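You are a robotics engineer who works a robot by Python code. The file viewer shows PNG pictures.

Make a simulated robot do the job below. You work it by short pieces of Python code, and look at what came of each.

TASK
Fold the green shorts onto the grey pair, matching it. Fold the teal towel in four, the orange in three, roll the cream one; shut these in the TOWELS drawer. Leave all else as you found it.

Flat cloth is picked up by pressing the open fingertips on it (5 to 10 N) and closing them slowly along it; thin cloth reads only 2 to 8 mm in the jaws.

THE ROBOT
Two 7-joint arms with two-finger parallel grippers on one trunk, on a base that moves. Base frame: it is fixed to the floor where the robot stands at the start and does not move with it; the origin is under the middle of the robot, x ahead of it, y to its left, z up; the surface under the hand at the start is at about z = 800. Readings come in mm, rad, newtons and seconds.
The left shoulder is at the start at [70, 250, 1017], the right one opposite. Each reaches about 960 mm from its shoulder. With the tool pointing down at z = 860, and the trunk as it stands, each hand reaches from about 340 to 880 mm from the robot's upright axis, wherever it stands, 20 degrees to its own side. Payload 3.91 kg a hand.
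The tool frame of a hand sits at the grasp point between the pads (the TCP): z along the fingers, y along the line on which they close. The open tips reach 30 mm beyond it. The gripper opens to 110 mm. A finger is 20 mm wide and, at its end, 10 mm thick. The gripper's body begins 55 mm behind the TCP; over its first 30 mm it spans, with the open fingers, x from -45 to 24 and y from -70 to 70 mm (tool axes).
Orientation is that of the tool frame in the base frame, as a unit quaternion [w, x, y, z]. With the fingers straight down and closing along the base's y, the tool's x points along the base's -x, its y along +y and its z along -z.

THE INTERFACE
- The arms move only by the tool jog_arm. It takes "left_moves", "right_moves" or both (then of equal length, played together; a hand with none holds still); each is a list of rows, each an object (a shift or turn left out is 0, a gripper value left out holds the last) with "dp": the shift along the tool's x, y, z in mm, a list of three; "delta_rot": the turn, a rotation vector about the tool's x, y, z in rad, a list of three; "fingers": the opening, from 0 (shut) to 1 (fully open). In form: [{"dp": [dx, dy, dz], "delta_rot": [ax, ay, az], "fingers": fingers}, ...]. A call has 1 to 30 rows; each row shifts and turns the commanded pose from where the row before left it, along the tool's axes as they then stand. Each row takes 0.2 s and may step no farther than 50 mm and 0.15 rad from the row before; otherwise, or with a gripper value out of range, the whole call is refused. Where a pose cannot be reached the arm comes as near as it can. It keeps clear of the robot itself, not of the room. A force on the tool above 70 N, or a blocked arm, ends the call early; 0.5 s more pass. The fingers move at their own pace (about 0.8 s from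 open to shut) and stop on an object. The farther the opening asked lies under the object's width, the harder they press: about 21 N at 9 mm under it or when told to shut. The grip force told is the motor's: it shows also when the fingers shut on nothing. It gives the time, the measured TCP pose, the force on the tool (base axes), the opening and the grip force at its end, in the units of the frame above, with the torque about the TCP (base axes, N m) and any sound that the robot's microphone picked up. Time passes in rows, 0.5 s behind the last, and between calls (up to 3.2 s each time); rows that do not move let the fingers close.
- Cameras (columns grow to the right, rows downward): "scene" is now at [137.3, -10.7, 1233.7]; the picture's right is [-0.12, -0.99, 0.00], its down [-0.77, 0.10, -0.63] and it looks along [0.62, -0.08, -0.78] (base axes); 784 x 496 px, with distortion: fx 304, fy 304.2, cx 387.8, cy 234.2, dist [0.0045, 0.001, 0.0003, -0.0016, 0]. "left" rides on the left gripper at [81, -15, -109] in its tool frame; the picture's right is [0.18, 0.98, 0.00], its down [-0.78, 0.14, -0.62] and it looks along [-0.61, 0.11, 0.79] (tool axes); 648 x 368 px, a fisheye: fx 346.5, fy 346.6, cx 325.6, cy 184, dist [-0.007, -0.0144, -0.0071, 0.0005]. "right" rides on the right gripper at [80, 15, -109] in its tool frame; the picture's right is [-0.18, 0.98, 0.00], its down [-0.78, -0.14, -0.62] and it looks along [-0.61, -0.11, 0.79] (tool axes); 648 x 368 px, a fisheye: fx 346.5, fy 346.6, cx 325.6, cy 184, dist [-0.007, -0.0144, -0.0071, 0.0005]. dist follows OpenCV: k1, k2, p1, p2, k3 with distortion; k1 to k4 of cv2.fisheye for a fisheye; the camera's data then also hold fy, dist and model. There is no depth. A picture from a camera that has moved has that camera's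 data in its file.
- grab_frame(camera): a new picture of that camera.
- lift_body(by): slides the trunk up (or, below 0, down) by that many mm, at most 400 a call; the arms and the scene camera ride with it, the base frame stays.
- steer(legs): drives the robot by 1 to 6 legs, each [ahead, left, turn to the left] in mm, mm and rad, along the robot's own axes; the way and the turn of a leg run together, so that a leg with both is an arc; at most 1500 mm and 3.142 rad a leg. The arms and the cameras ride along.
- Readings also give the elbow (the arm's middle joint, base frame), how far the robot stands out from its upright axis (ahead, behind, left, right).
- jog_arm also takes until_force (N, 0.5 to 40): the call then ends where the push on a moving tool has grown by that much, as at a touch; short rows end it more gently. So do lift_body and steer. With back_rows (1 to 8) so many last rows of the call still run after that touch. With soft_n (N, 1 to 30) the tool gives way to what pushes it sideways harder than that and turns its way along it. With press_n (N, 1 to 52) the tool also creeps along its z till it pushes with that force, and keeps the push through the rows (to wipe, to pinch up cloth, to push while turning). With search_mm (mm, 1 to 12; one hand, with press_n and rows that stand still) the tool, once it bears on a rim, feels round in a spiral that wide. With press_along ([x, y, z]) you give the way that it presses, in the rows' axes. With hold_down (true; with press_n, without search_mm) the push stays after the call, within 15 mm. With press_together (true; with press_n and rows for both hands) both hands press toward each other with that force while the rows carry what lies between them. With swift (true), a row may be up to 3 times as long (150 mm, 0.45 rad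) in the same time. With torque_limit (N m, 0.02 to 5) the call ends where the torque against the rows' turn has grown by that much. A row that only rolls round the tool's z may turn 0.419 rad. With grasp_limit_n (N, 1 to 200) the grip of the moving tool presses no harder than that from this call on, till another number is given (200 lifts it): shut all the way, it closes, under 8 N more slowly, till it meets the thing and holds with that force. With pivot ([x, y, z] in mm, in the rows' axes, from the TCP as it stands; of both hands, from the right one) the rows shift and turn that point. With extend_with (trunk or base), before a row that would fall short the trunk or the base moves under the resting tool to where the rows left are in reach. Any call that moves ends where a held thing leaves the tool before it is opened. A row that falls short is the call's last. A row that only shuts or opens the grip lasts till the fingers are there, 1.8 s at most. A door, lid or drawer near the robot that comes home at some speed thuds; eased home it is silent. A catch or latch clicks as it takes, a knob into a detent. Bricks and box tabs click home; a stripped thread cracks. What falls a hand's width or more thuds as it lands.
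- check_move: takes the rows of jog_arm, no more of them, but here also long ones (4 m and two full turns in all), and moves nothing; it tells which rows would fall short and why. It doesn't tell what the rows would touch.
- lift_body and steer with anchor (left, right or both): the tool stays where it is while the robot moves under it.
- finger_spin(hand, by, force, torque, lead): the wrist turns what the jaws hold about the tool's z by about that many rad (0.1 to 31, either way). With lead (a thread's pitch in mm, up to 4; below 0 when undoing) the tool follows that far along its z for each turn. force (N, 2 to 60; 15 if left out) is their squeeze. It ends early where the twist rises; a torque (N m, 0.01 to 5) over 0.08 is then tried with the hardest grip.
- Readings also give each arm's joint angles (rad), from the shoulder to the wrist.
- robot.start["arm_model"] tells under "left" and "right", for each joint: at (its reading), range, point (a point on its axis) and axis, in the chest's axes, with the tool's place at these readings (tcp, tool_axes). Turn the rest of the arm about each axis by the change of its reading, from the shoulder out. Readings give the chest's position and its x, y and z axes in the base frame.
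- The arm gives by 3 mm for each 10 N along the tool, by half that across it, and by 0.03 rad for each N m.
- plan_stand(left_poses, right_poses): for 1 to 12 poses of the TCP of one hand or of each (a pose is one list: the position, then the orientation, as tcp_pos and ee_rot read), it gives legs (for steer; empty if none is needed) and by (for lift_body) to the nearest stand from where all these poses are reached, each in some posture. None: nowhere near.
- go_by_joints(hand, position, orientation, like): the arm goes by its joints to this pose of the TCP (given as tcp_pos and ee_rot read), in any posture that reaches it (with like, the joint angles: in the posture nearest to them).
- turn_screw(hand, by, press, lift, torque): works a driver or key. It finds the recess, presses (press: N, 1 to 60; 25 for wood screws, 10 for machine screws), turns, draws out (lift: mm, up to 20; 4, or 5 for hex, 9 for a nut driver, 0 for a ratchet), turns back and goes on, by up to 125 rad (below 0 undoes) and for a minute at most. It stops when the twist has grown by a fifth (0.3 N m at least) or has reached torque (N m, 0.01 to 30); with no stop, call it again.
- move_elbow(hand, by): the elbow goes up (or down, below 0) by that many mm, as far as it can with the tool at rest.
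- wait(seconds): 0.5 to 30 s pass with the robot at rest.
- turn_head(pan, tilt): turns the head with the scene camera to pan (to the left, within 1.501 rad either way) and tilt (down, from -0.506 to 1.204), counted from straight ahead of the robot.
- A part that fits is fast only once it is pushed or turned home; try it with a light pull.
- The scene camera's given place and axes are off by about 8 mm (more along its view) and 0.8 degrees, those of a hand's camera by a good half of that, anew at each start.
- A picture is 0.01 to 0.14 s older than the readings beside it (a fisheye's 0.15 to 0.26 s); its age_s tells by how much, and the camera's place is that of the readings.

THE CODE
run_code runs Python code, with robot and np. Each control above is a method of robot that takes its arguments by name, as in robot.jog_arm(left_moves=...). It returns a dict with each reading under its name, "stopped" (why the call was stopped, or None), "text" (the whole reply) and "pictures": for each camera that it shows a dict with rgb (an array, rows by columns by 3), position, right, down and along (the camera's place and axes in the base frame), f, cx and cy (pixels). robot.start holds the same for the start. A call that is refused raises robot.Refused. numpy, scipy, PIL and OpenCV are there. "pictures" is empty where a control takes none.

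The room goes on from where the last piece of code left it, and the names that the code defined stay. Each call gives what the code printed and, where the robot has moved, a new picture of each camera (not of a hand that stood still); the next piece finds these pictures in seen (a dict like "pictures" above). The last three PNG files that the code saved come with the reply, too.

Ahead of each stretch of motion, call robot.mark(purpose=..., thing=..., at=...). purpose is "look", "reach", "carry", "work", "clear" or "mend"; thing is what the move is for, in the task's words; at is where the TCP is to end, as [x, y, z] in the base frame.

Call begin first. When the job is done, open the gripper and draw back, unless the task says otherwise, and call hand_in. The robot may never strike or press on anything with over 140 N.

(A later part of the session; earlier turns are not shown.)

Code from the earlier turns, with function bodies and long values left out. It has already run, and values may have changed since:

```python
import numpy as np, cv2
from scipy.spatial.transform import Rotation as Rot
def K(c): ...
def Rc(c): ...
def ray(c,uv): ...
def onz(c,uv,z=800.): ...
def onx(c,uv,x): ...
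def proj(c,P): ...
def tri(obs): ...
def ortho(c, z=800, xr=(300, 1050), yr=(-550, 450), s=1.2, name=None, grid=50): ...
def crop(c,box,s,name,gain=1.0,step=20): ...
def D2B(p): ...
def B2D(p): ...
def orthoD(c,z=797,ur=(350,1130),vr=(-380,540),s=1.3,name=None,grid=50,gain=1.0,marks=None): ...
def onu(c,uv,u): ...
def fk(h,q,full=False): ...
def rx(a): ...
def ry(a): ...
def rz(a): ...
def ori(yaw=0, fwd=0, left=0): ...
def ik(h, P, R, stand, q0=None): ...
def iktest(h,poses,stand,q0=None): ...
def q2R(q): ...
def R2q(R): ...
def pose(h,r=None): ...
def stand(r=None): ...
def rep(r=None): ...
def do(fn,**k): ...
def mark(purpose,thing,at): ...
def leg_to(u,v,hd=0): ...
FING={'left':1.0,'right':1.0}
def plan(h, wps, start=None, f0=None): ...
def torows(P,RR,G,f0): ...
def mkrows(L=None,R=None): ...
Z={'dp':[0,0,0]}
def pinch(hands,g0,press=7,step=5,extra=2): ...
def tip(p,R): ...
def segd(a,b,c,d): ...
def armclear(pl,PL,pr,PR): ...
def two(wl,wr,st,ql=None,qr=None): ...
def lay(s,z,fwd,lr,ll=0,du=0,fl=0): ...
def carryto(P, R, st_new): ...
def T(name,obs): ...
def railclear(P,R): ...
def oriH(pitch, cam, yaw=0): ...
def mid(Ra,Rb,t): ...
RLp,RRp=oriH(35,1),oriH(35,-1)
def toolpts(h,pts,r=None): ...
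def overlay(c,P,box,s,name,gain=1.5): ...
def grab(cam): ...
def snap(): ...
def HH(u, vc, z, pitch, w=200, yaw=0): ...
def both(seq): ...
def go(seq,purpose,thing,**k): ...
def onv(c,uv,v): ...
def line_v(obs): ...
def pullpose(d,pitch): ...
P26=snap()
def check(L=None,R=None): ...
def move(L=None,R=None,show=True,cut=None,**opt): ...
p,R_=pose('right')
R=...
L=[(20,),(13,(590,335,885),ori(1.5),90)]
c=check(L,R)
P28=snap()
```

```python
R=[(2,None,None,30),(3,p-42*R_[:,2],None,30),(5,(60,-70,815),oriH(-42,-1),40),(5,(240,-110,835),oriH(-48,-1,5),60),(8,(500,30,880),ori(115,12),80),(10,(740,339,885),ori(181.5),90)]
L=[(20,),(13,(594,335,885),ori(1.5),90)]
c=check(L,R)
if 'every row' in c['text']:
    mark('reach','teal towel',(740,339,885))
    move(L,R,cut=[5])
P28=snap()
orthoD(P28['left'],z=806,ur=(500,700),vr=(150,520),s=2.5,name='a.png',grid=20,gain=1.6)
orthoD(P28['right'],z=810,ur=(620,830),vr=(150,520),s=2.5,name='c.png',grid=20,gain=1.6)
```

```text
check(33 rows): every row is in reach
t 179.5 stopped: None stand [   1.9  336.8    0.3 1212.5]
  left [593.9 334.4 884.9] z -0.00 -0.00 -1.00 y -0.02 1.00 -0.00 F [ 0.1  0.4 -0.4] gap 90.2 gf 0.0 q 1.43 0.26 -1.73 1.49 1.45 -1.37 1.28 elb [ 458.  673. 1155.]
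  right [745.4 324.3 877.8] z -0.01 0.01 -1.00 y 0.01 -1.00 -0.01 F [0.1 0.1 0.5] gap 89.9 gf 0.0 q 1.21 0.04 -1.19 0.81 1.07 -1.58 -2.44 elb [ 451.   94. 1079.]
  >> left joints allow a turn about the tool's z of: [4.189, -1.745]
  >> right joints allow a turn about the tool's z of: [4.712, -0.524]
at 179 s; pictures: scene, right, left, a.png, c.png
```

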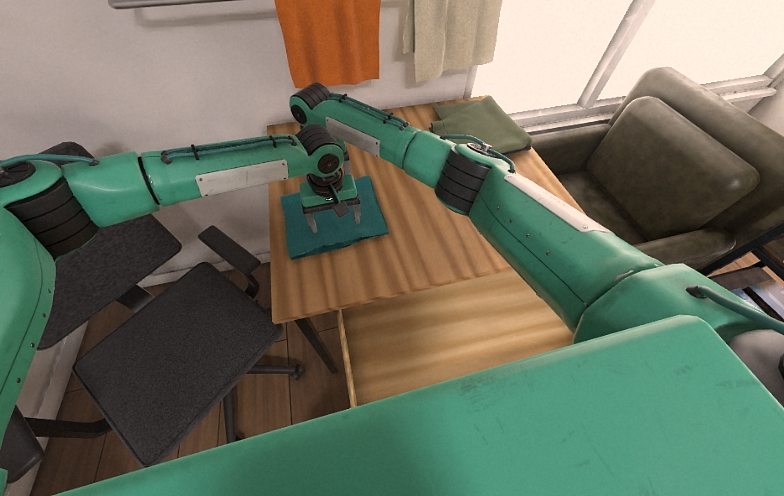

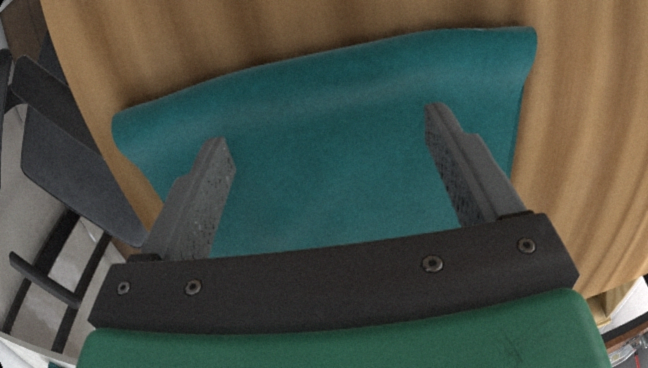

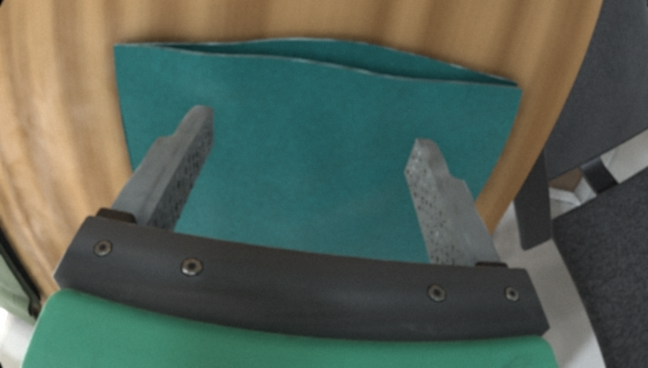

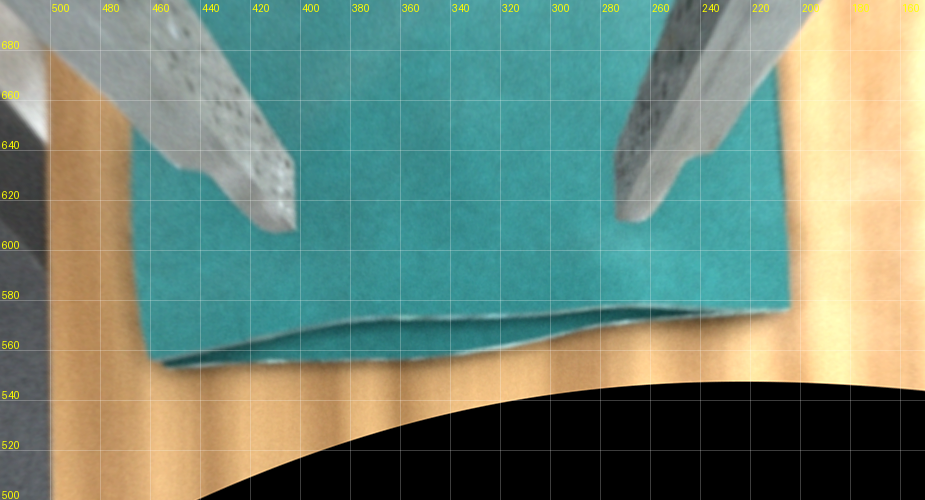

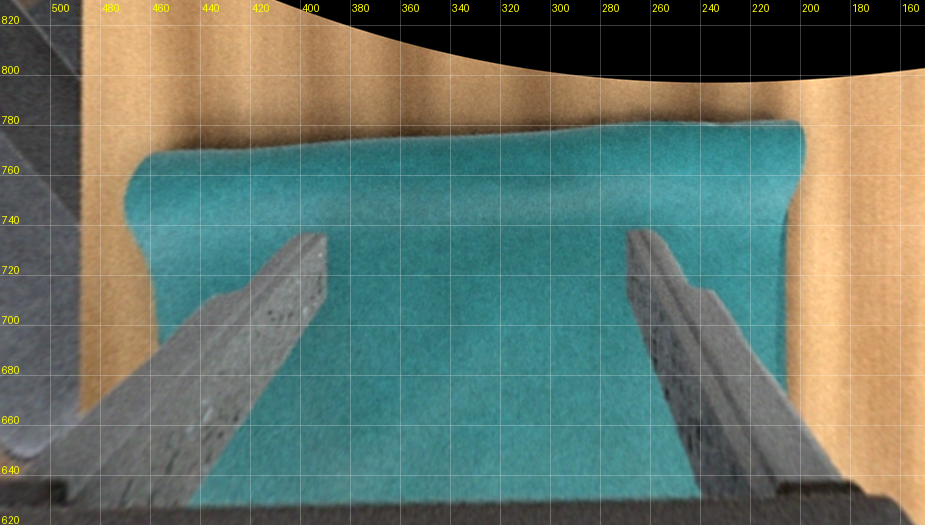

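```python
L=[(5,(593,333.5,842),ori(1.3))];R=[(5,(751,336,843),ori(181.3))]
c=check(L,R)
if 'every row' in c['text']:
    mark('reach','teal towel',(751,336,835))
    move(L,R,show=False)
    r=do('jog_arm',left_moves=[Z]*6,right_moves=[Z]*6,press_n=9);rep()
    pinch(('left','right'),90,press=9,extra=1,step=6)
P29=snap()
```

```text
check(5 rows): every row is in reach
t 182.2 stopped: None stand [   1.9  336.8    0.1 1214. ]
  left [593.2 334.1 836.9] z 0.00 0.00 -1.00 y -0.02 1.00 0.00 F [0.5 1.3 9.7] gap 90.2 gf 0.0 q 1.37 0.24 -1.77 1.44 1.40 -1.30 1.26 elb [ 455.  663. 1130.]
  right [750.5 336.6 835.5] z 0.00 0.00 -1.00 y 0.02 -1.00 -0.00 F [-0.2 -0.5  7.9] gap 89.6 gf 0.0 q 1.18 -0.04 -1.20 0.66 1.04 -1.48 -2.50 elb [ 445.  124. 1070.]
  >> left joints allow a turn about the tool's z of: [4.189, -1.745]
  >> right joints allow a turn about the tool's z of: [2.443, -0.524]
t 188.2 stopped: None stand [   1.9  336.8    0.1 1213.8]
  left [593.9 333.6 836.9] z 0.01 0.00 -1.00 y -0.03 1.00 0.00 F [ 2.2 -0.4  8.9] gap 13.2 gf 21.0 q 1.36 0.23 -1.77 1.43 1.39 -1.31 1.26 elb [ 455.  663. 1129.]
  right [750.8 336.8 836.9] z -0.00 0.00 -1.00 y 0.02 -1.00 -0.00 F [-2.9  0.7  8.9] gap 15.1 gf 21.5 q 1.19 -0.04 -1.20 0.65 1.04 -1.48 -2.51 elb [ 445.  126. 1071.]
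  >> left joints allow a turn about the tool's z of: [4.189, -1.745]
  >> right joints allow a turn about the tool's z of: [2.443, -0.524]
at 188 s; pictures: scene, right, left
```

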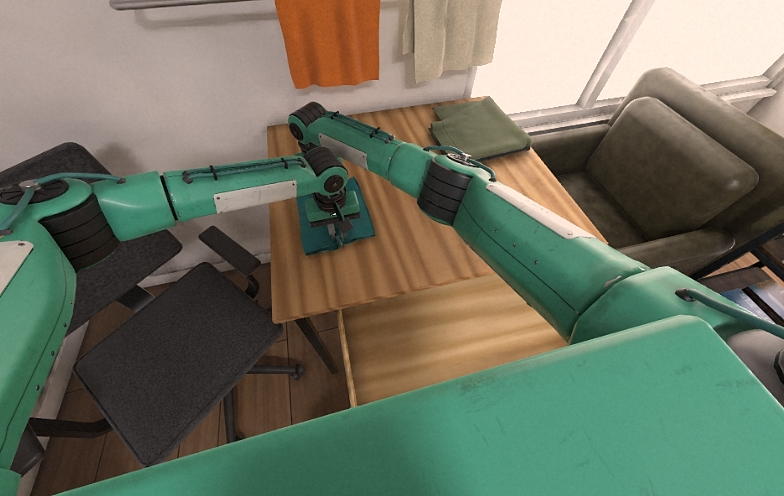

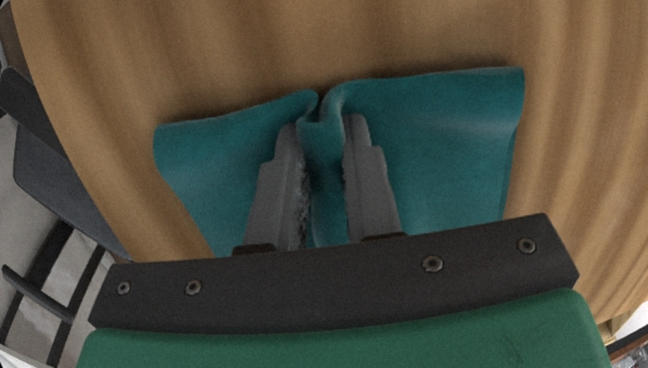

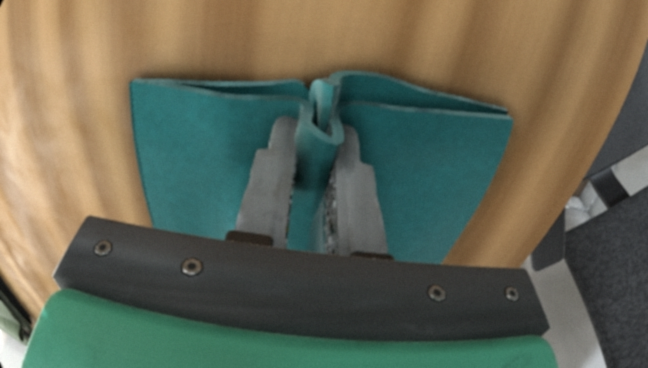

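```python
def TT(u,vc,z,yaw,w=157,pitch=-90): return HH(u,vc,z,pitch,w,yaw)
print(TT(672,335,807,91.3))
seq=[(6,TT(668,335,900,89)),(8,TT(585,336,925,47)),(9,TT(490,337,925,0))]
r=go(seq,'carry','teal towel')
if r is not None:
    mark('carry','teal towel',(385,245,955))
    r=do('steer',legs=[leg_to(-105,245,0)]);rep()
    r=do('turn_head',pan=-0.1,tilt=0.85)
P30=snap()
```

```text
[(array([593.5, 333.2, 837. ]), array([[-1., -0.,  0.],
       [-0.,  1.,  0.],
       [ 0.,  0., -1.]])), (array([750.5, 336.8, 837. ]), array([[ 1.,  0.,  0.],
       [ 0., -1.,  0.],
       [ 0.,  0., -1.]]))]
check(23 rows): every row is in reach
t 193.4 stopped: None stand [   1.9  336.8    0.1 1213.4]
  left [490.3 416.2 949.9] z -0.01 -0.01 -1.00 y 1.00 0.00 -0.01 F [ 0.5 -0.3 -0.4] gap 11.2 gf 18.8 q 1.55 0.54 -1.74 1.98 1.48 -1.41 -0.12 elb [ 424.  777. 1202.]
  right [489.1 258.7 949.8] z 0.01 -0.00 -1.00 y -1.00 0.00 -0.01 F [0.4 0.5 0. ] gap 10.9 gf 19.0 q 1.19 0.54 -1.33 2.00 1.27 -1.75 -0.17 elb [ 403.  -97. 1085.]
  >> left joints allow a turn about the tool's z of: [2.793, -3.142]
  >> right joints allow a turn about the tool's z of: [3.142, -2.793]
t 195.3 stopped: None stand [-102.3  245.7    0.3 1213.4]
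  left [382.3 322.5 951. ] z -0.00 -0.00 -1.00 y 1.00 -0.00 -0.00 F [ 0.2 -0.  -0.4] gap 11.2 gf 19.0 q 1.55 0.54 -1.74 1.99 1.48 -1.41 -0.12 elb [ 318.  684. 1203.]
  right [380.7 164.9 950.1] z 0.01 -0.00 -1.00 y -1.00 0.00 -0.01 F [ 0.4  0.4 -0.2] gap 10.9 gf 18.8 q 1.19 0.54 -1.33 2.00 1.27 -1.75 -0.17 elb [ 295. -191. 1085.]
at 197 s; pictures: scene, right, left
```

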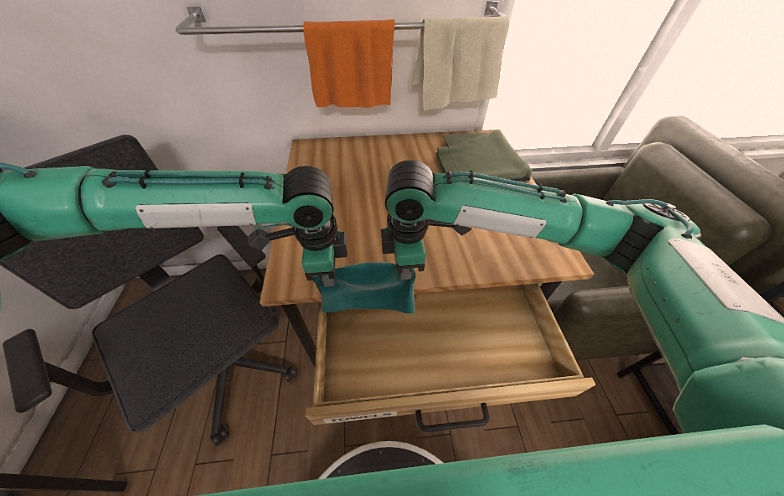

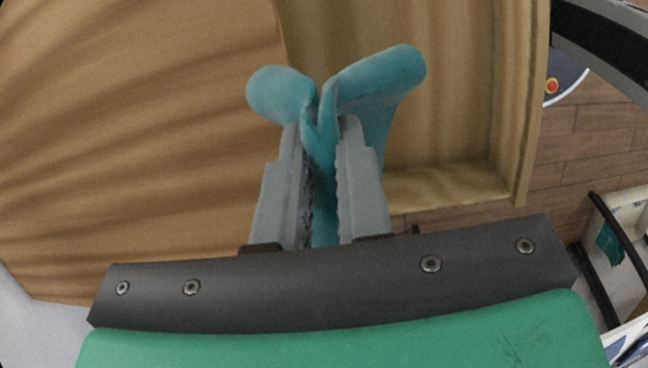

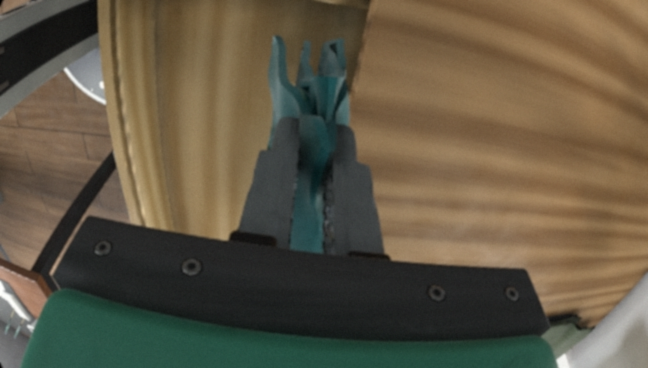

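```python
seq=[(7,TT(340,245,890,0,157.5,-55)),(7,TT(345,245,778,0,157.5,-45))]
r=go(seq,'carry','teal towel')
P31=snap()
```

```text
check(14 rows): every row is in reach
t 201.1 stopped: None stand [-102.3  245.8    0.3 1212.7]
  left [323.  323.1 800. ] z 0.71 -0.00 -0.71 y 0.71 0.01 0.71 F [ 0.1 -0.1  0. ] gap 10.9 gf 18.2 q 1.25 0.39 -2.19 2.17 0.17 -1.59 0.58 elb [ 317.  636. 1086.]
  right [322.8 165.8 799.1] z 0.71 0.00 -0.71 y -0.71 0.00 -0.71 F [-0.  -0.3  0.3] gap 10.9 gf 18.9 q 0.93 0.55 -1.85 2.18 0.00 -1.61 0.24 elb [ 245. -195.  999.]
  >> left joints allow a turn about the tool's z of: [4.014, -4.189]
  >> right joints allow a turn about the tool's z of: [4.189, -4.014]
at 202 s; pictures: scene, right, left
```

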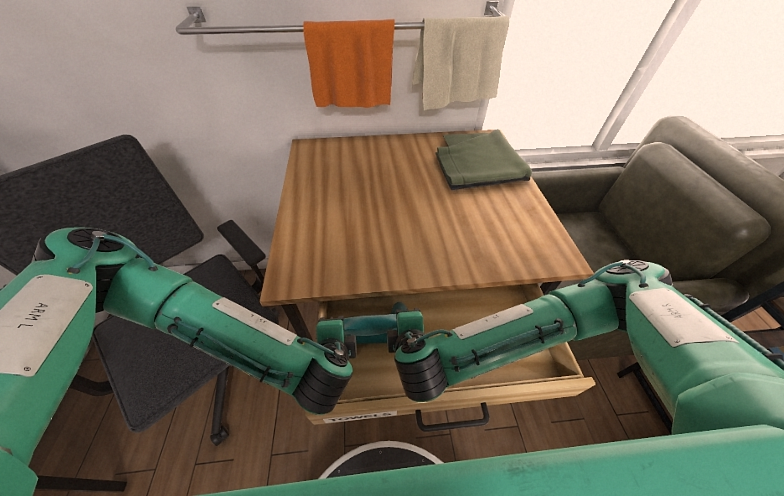

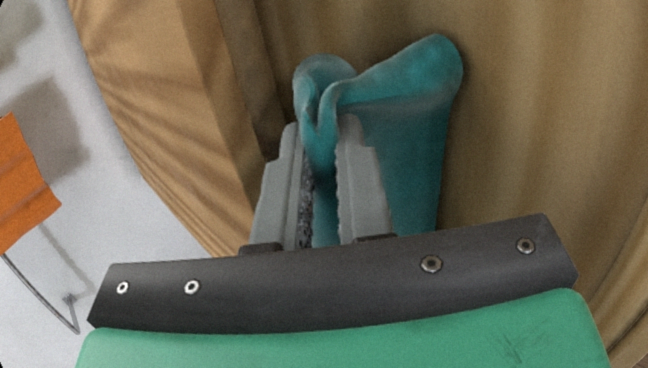

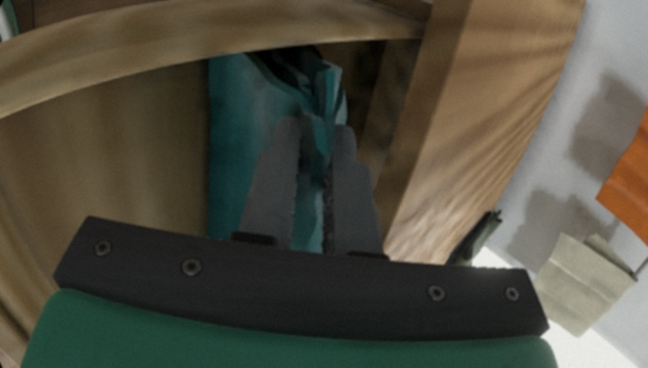

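```python
print('right: near half, far half',onv(P31['right'],[(445,40),(462,75),(318,58)],140).round().tolist(), onv(P31['right'],[(440,190)],260).round().tolist())
print('left: near half, far half',onv(P31['left'],[(209,60),(338,68)],345).round().tolist(), onv(P31['left'],[(207,190)],245).round().tolist())
crop(P31['left'],(150,10,440,260),4,'a.png',2.6)
crop(P31['right'],(240,10,520,260),4,'b.png',2.0)
```

```text
right: near half, far half [[326.0, 140.0, 695.0], [295.0, 140.0, 740.0], [374.0, 140.0, 748.0]] [[336.0, 260.0, 685.0]]
left: near half, far half [[322.0, 345.0, 719.0], [380.0, 345.0, 754.0]] [[329.0, 245.0, 703.0]]
at 202 s; pictures: a.png, b.png
```

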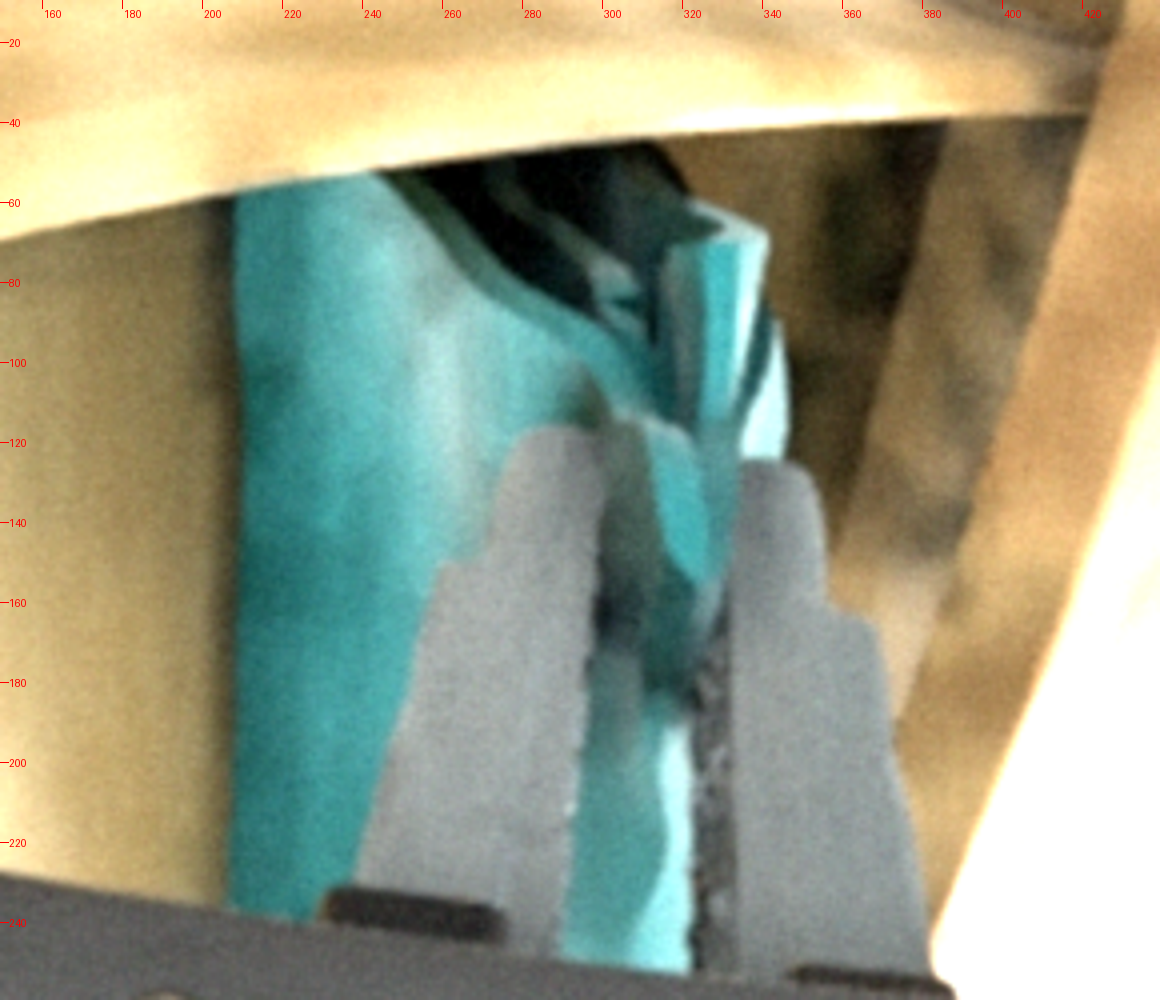

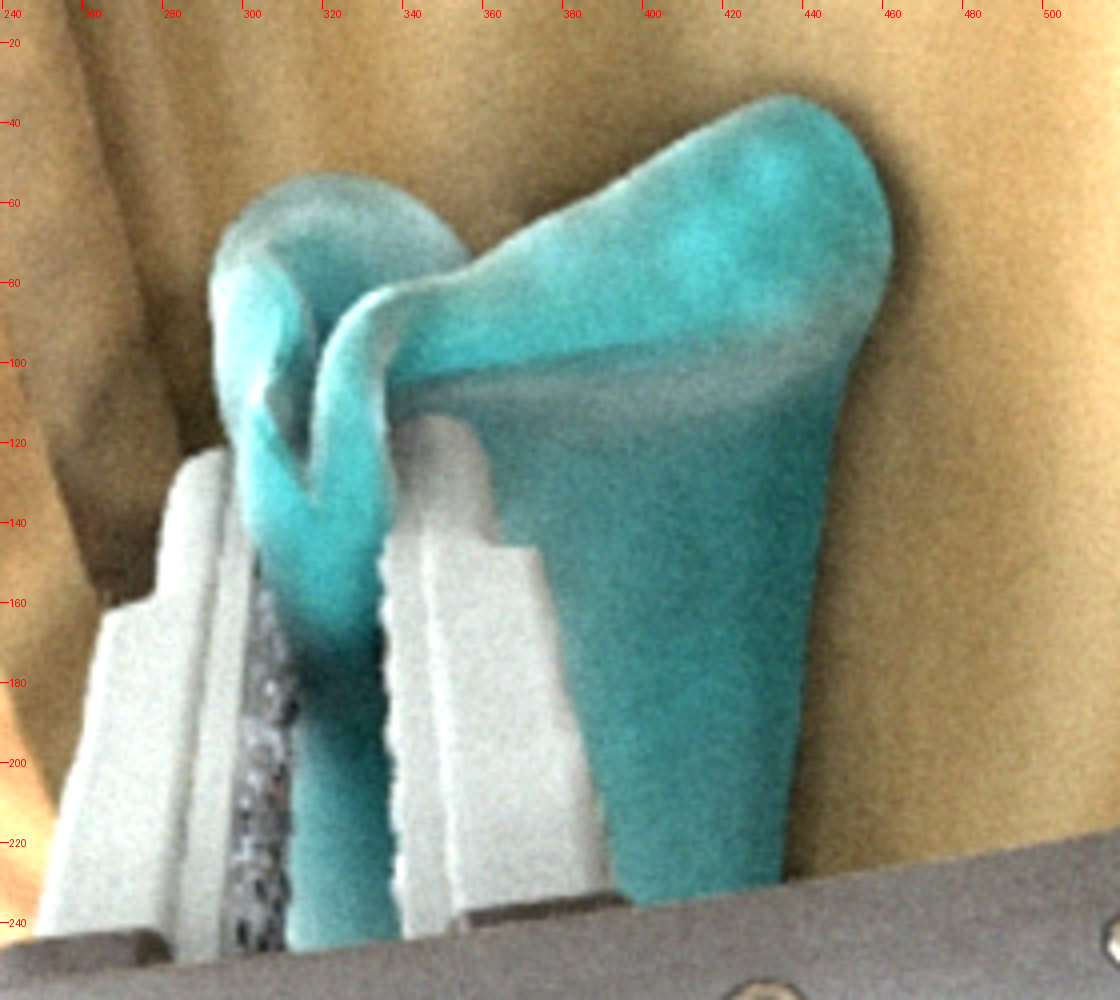

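```python
seq=[(2,TT(340,245,772,0,157.5,-45)),(5,TT(287,245,763,0,157.5,-48)),(3,TT(280,245,742,0,157.5,-53))]
r=go(seq,'work','teal towel')
P32=snap()
```

```text
check(10 rows): every row is in reach
t 204.0 stopped: None stand [-102.3  245.8    0.3 1214.4]
  left [262.3 324.  765.1] z 0.61 0.00 -0.80 y 0.80 -0.00 0.61 F [ 0.1 -0.3 -0.3] gap 10.9 gf 18.0 q 1.16 0.38 -2.22 2.19 0.19 -1.60 0.61 elb [ 306.  628. 1053.]
  right [262.6 166.4 765.9] z 0.61 0.00 -0.80 y -0.80 0.00 -0.61 F [ 0.4 -0.2  0.5] gap 10.9 gf 18.8 q 0.84 0.53 -1.88 2.20 0.02 -1.64 0.27 elb [ 226. -191.  974.]
  >> left joints allow a turn about the tool's z of: [4.014, -4.189]
  >> right joints allow a turn about the tool's z of: [4.189, -4.014]
at 204 s; pictures: scene, right, left
```

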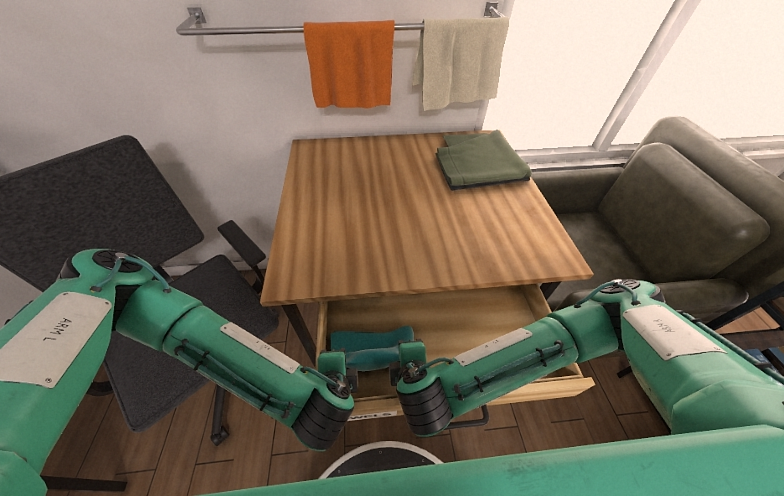

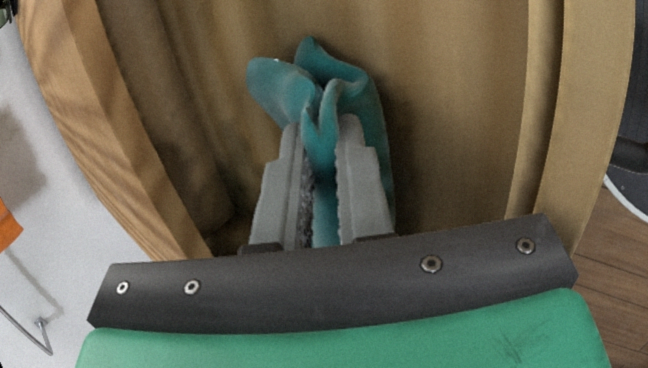

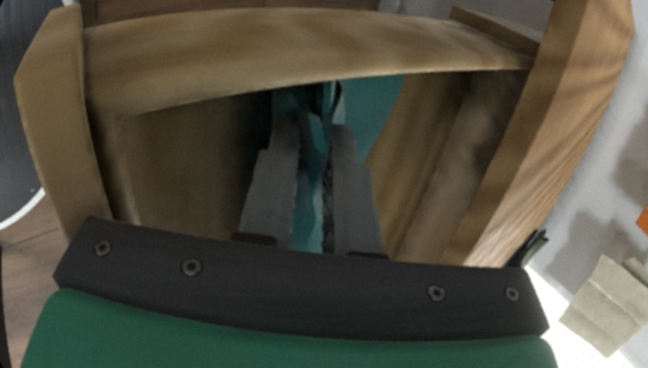

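```python
seq=[(5,TT(261,245,712,0,157.5,-63)),(2,TT(259,245,714,0,157.5,-63),28),(4,TT(232,245,762,0,157.5,-63),30),(5,TT(250,245,850,0,200,-63),40)]
r=go(seq,'work','teal towel')
P33=snap()
orthoD(P33['scene'],z=705,name='a.png',gain=1.5,ur=(100,480),vr=(-220,420),s=2)
```

```text
check(16 rows): every row is in reach
t 207.6 stopped: None stand [-102.3  245.8    0.3 1212.7]
  left [237.5 345.5 878. ] z 0.45 -0.01 -0.89 y 0.89 -0.00 0.45 F [ 0.3  0.1 -0.2] gap 40.3 gf 0.0 q 1.35 0.48 -2.05 2.48 0.58 -1.63 0.55 elb [ 315.  668. 1125.]
  right [236.7 145.2 876.9] z 0.45 0.00 -0.89 y -0.89 -0.00 -0.45 F [0.4 0.2 0.4] gap 39.8 gf 0.1 q 0.96 0.59 -1.69 2.48 0.44 -1.82 0.22 elb [ 245. -210. 1015.]
  >> left joints allow a turn about the tool's z of: [4.189, -4.189]
  >> right joints allow a turn about the tool's z of: [4.189, -4.189]
at 208 s; pictures: scene, right, left, a.png
```

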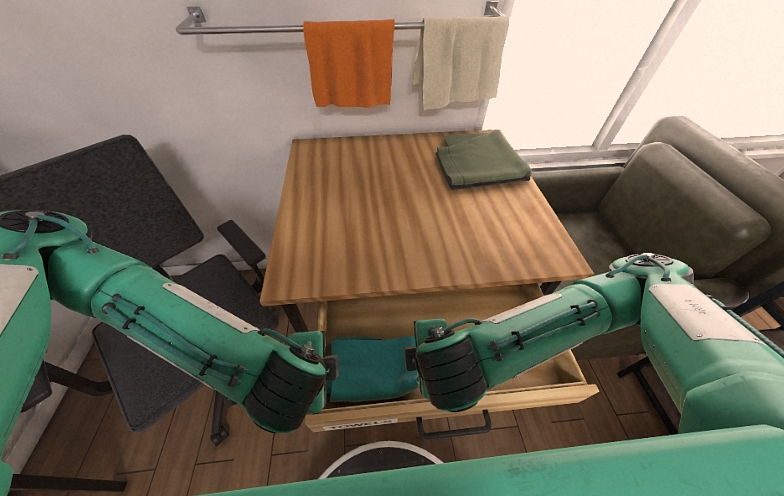

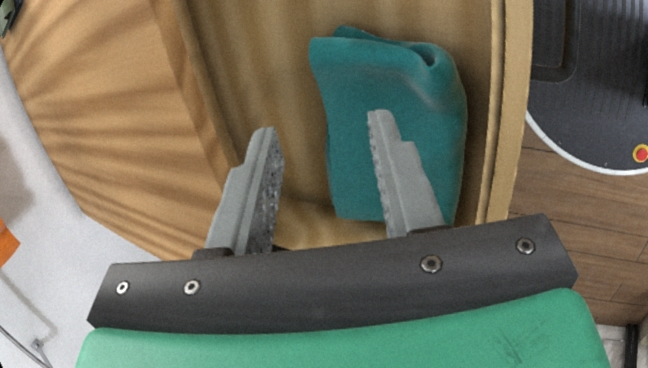

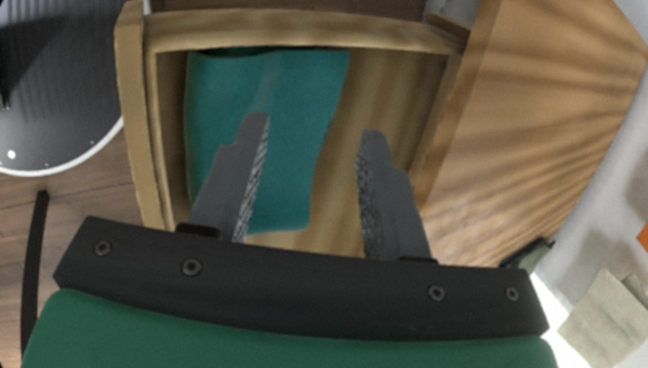

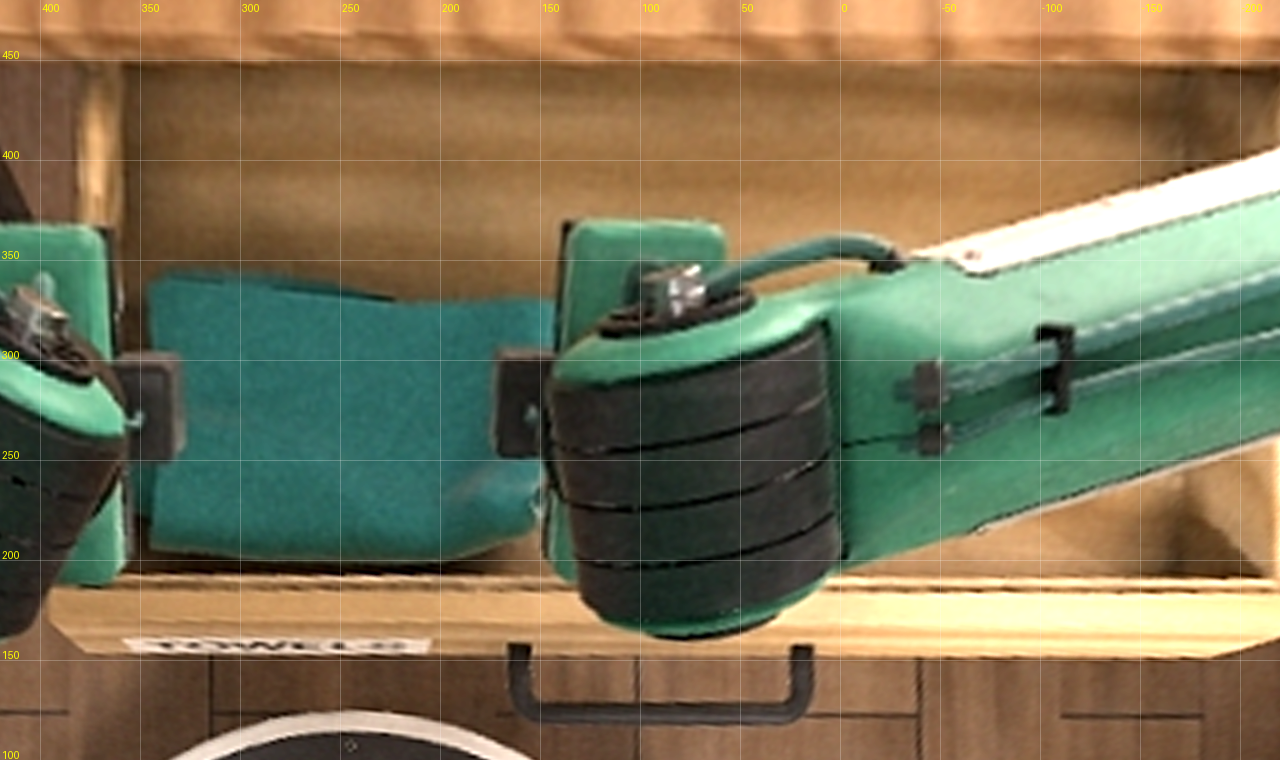

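```python
print(B2D(onz(P30['scene'],[(452,428)],717)),B2D(onz(P32['scene'],[(452,428)],717)),B2D(onz(P33['scene'],[(455,434)],717)))
print('front top',B2D(onz(P30['scene'],[(307,407),(592,378)],772)),B2D(onz(P33['scene'],[(306,415),(597,385)],772)))
print('left cam: front inner top, back wall',B2D(onz(P33['left'],[(157,54),(165,180),(447,54),(420,160)],757)).round().tolist())
crop(P33['right'],(280,0,540,250),4,'a.png',1.9)
crop(P33['left'],(100,0,500,260),3,'b.png',2.0)
crop(P30['scene'],(290,270,610,450),4,'c.png',1.2)
```

```text
[[130.9  97.9 717. ]] [[130.3  97.5 717. ]] [[119.6  94.3 717. ]]
front top [[ 185.4  378.7  772. ]
 [ 180.8 -197.2  772. ]] [[ 171.2  379.2  772. ]
 [ 166.4 -199.7  772. ]]
left cam: front inner top, back wall [[187.0, 358.0, 757.0], [185.0, 260.0, 757.0], [431.0, 362.0, 757.0], [447.0, 238.0, 757.0]]
at 208 s; pictures: a.png, b.png, c.png
```

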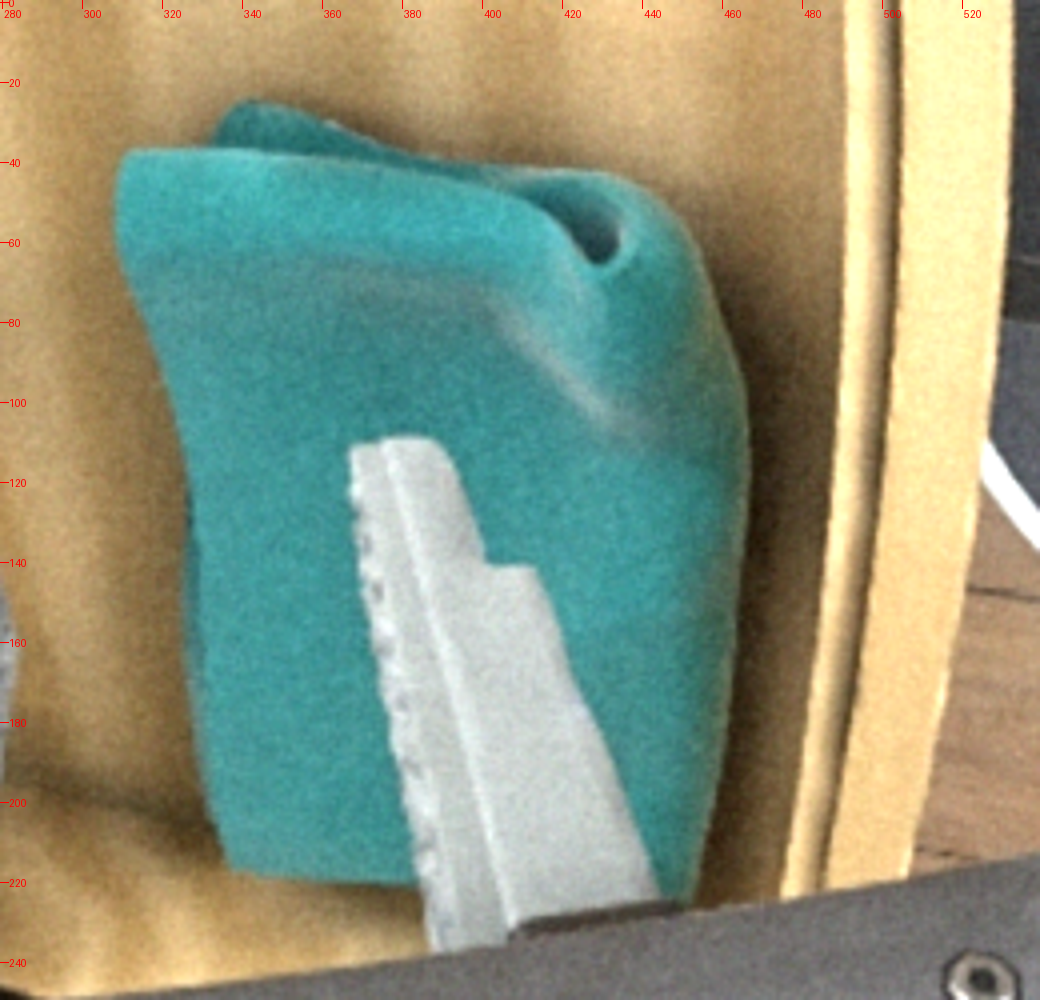

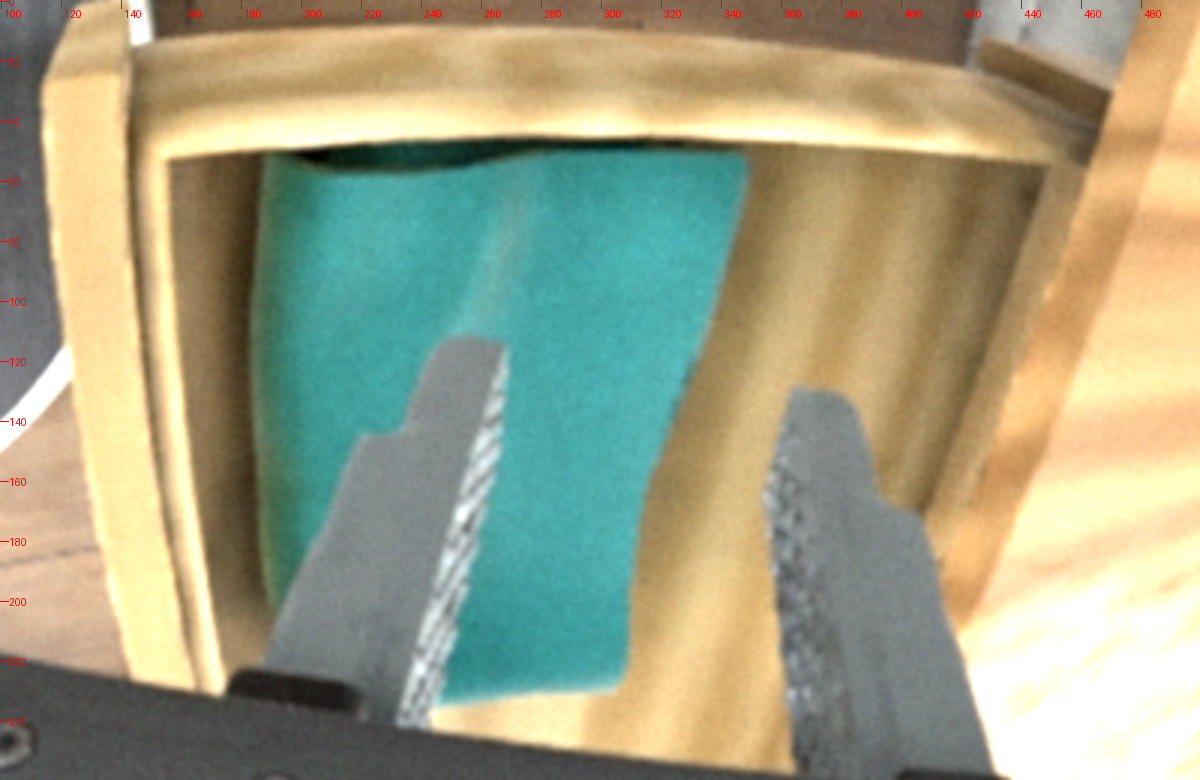

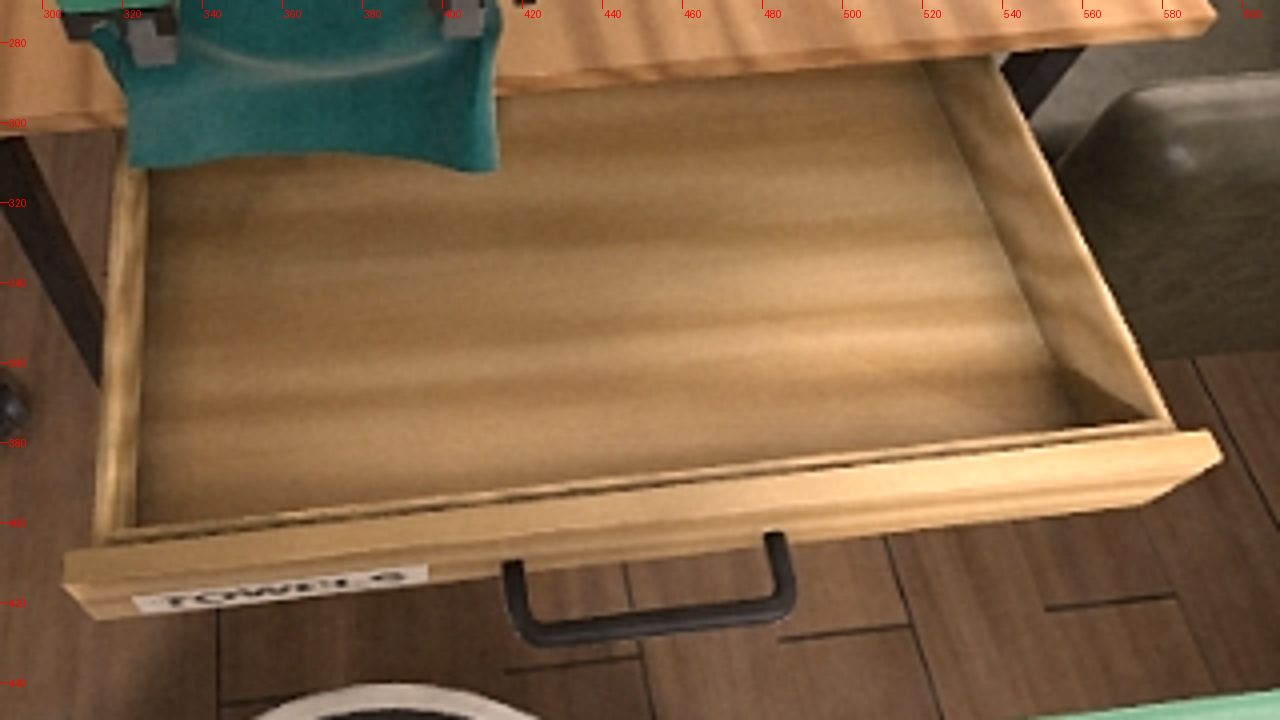

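```python
mark('reach','orange towel',(885,153,997))
r=do('steer',legs=[leg_to(75,252,0)]);rep()
L=[(8,(640,350,960),oriH(-25,1),55),(10,(885,349,1002),RLp,70)]
R=[(8,(640,150,960),oriH(-25,-1),55),(10,(885,153,997),RRp,70)]
c=check(L,R)
if 'every row' in c['text']: move(L,R)
r=do('turn_head',pan=0.0,tilt=0.72)
P34=snap()
```

```text
t 209.6 stopped: None stand [  68.4  254.6   -0.4 1212.7]
  left [413.9 348.7 877.2] z 0.45 -0.01 -0.89 y 0.89 -0.01 0.45 F [0.3 0.1 0. ] gap 40.3 gf 0.0 q 1.35 0.48 -2.05 2.48 0.57 -1.63 0.55 elb [ 493.  671. 1125.]
  right [412.5 149.1 876.6] z 0.45 -0.00 -0.89 y -0.89 0.00 -0.45 F [0.5 0.  0.2] gap 39.8 gf 0.0 q 0.96 0.59 -1.69 2.48 0.44 -1.82 0.22 elb [ 418. -207. 1015.]
check(18 rows): every row is in reach
t 214.4 stopped: None stand [  68.2  254.7   -0.4 1213.2]
  left [ 885.7  349.3 1002.2] z 0.82 0.00 0.57 y -0.57 -0.00 0.82 F [-0.   0.1  0.2] gap 68.3 gf 0.1 q 1.35 0.22 -2.14 1.08 -0.78 -1.51 0.89 elb [ 524.  569. 1117.]
  right [884.9 153.4 997.6] z 0.82 -0.00 0.57 y 0.57 0.00 -0.82 F [ 0.3 -0.   0. ] gap 68.9 gf 0.1 q 1.18 0.27 -1.79 1.06 -1.07 -1.35 0.79 elb [ 498.  -87. 1059.]
  >> left joints allow a turn about the tool's z of: [4.014, -2.269]
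  >> right joints allow a turn about the tool's z of: [2.269, -4.014]
at 216 s; pictures: scene, right, left
```

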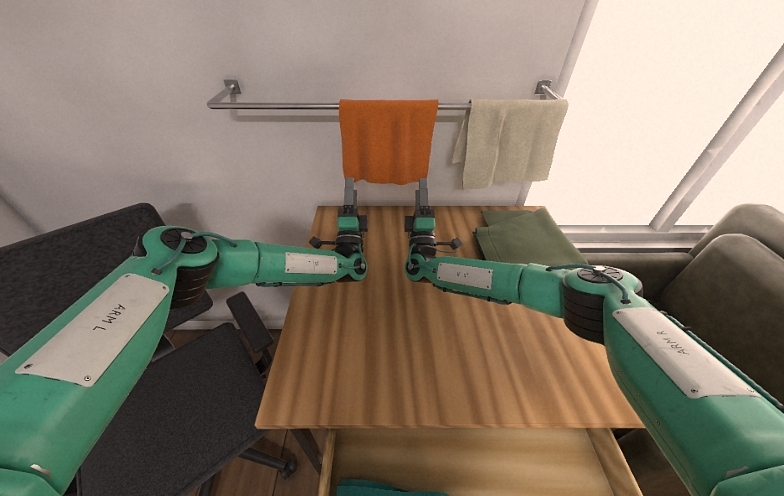

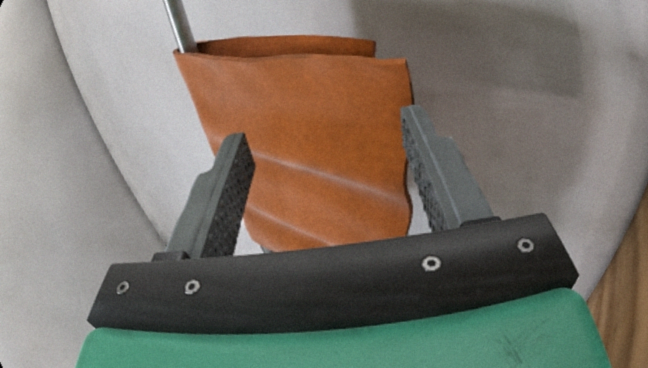

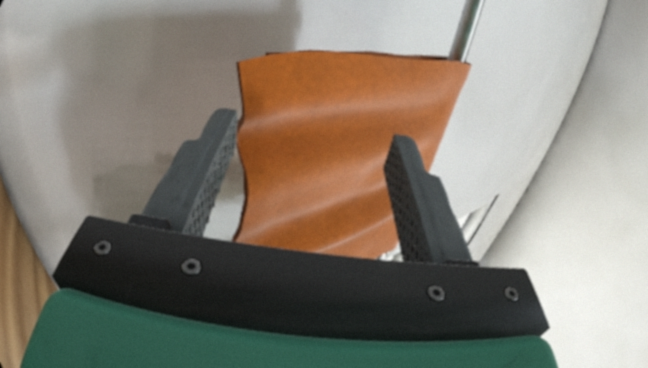

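```python
cl=onu(P34['left'],[(238,62)],955)[0];cr_=onu(P34['right'],[(406,58)],955)[0];print(cl,cr_)
L=[(6,(946,cl[1]-21,cl[2]+5),RLp,70),(6,None,None,0),(2,)]
R=[(6,(946,cr_[1]+23,cr_[2]+8),RRp,70),(6,None,None,0),(2,)]
print(L[0][1],R[0][1])
c=check(L,R)
if 'every row' in c['text']:
    mark('reach','orange towel',R[0][1])
    move(L,R)
```

```text
[955.  372.3 997.9] [955.  128.5 991.2]
(946, np.float64(351.2677163232762), np.float64(1002.8828660646873)) (946, np.float64(151.4614825171215), np.float64(999.167728783135))
check(14 rows): every row is in reach
t 225.4 stopped: None stand [  68.2  254.7   -0.4 1213.2]
  left [ 945.9  350.8 1003. ] z 0.81 0.00 0.58 y -0.58 0.00 0.81 F [-0.1  0.2  0.1] gap 4.2 gf 6.7 q 1.29 0.10 -2.11 0.73 -0.80 -1.34 1.03 elb [ 523.  521. 1094.]
  right [945.  151.  999.3] z 0.82 0.00 0.57 y 0.57 -0.00 -0.82 F [ 0.1 -0.2  0.1] gap 3.1 gf 20.7 q 1.18 0.13 -1.77 0.71 -1.11 -1.23 0.96 elb [ 507.  -31. 1058.]
  >> left joints allow a turn about the tool's z of: [4.189, -1.92]
  >> right joints allow a turn about the tool's z of: [1.92, -4.189]
at 225 s; pictures: scene, right, left
```

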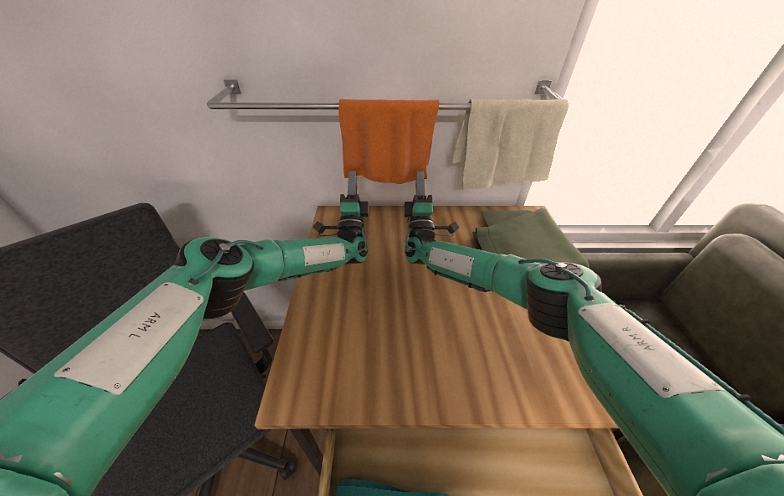

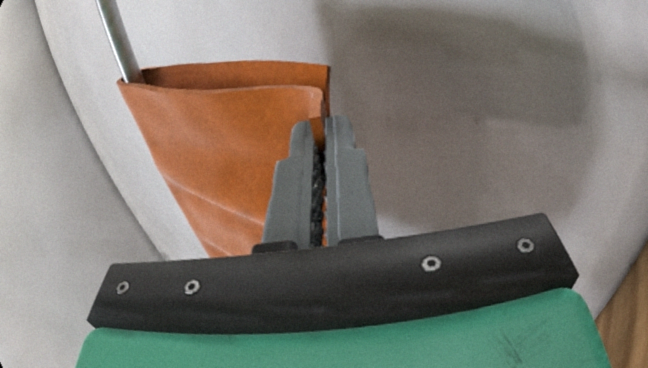

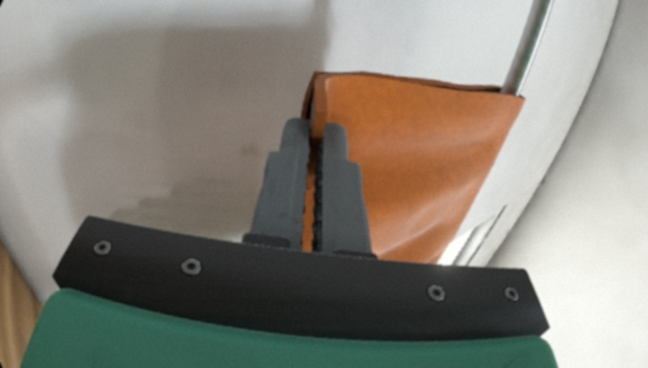

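```python
seq=[(1,HH(969,251,1018,34.5,200)),(6,HH(880,251,1060,22,201)),(6,HH(800,251,1190,0,202)),(6,HH(750,251,1330,-22,203)),(5,HH(675,245,1375,-38,203)),(6,HH(600,215,1310,-50,203))]
r=go(seq,'carry','orange towel')
if r is not None and r['left_grasp_force']>15 and r['right_grasp_force']>15:
    mark('carry','orange towel',(360,-50,1330))
    r=do('steer',legs=[leg_to(-165,90,0)]);rep()
    r=do('turn_head',pan=-0.12,tilt=0.85)
P35=snap()
```

```text
check(30 rows): every row is in reach
t 232.5 stopped: None stand [  68.2  254.7   -0.4 1212.1]
  left [ 581.3  317.2 1335.6] z 0.64 -0.00 -0.77 y 0.77 -0.00 0.64 F [ 0.1 -0.1 -0.3] gap 3.9 gf 6.7 q 2.26 0.53 -1.54 1.99 1.57 -1.60 -0.10 elb [ 417.  683. 1439.]
  right [ 579.7  112.3 1331.6] z 0.64 0.00 -0.77 y -0.77 0.00 -0.64 F [0.4 0.  0.2] gap 3.1 gf 21.2 q 2.05 0.69 -1.31 2.08 1.48 -1.76 -0.21 elb [ 421. -239. 1365.]
  >> left joints allow a turn about the tool's z of: [2.793, -2.967]
  >> right joints allow a turn about the tool's z of: [3.142, -2.793]
at 233 s; pictures: scene, right, left
```

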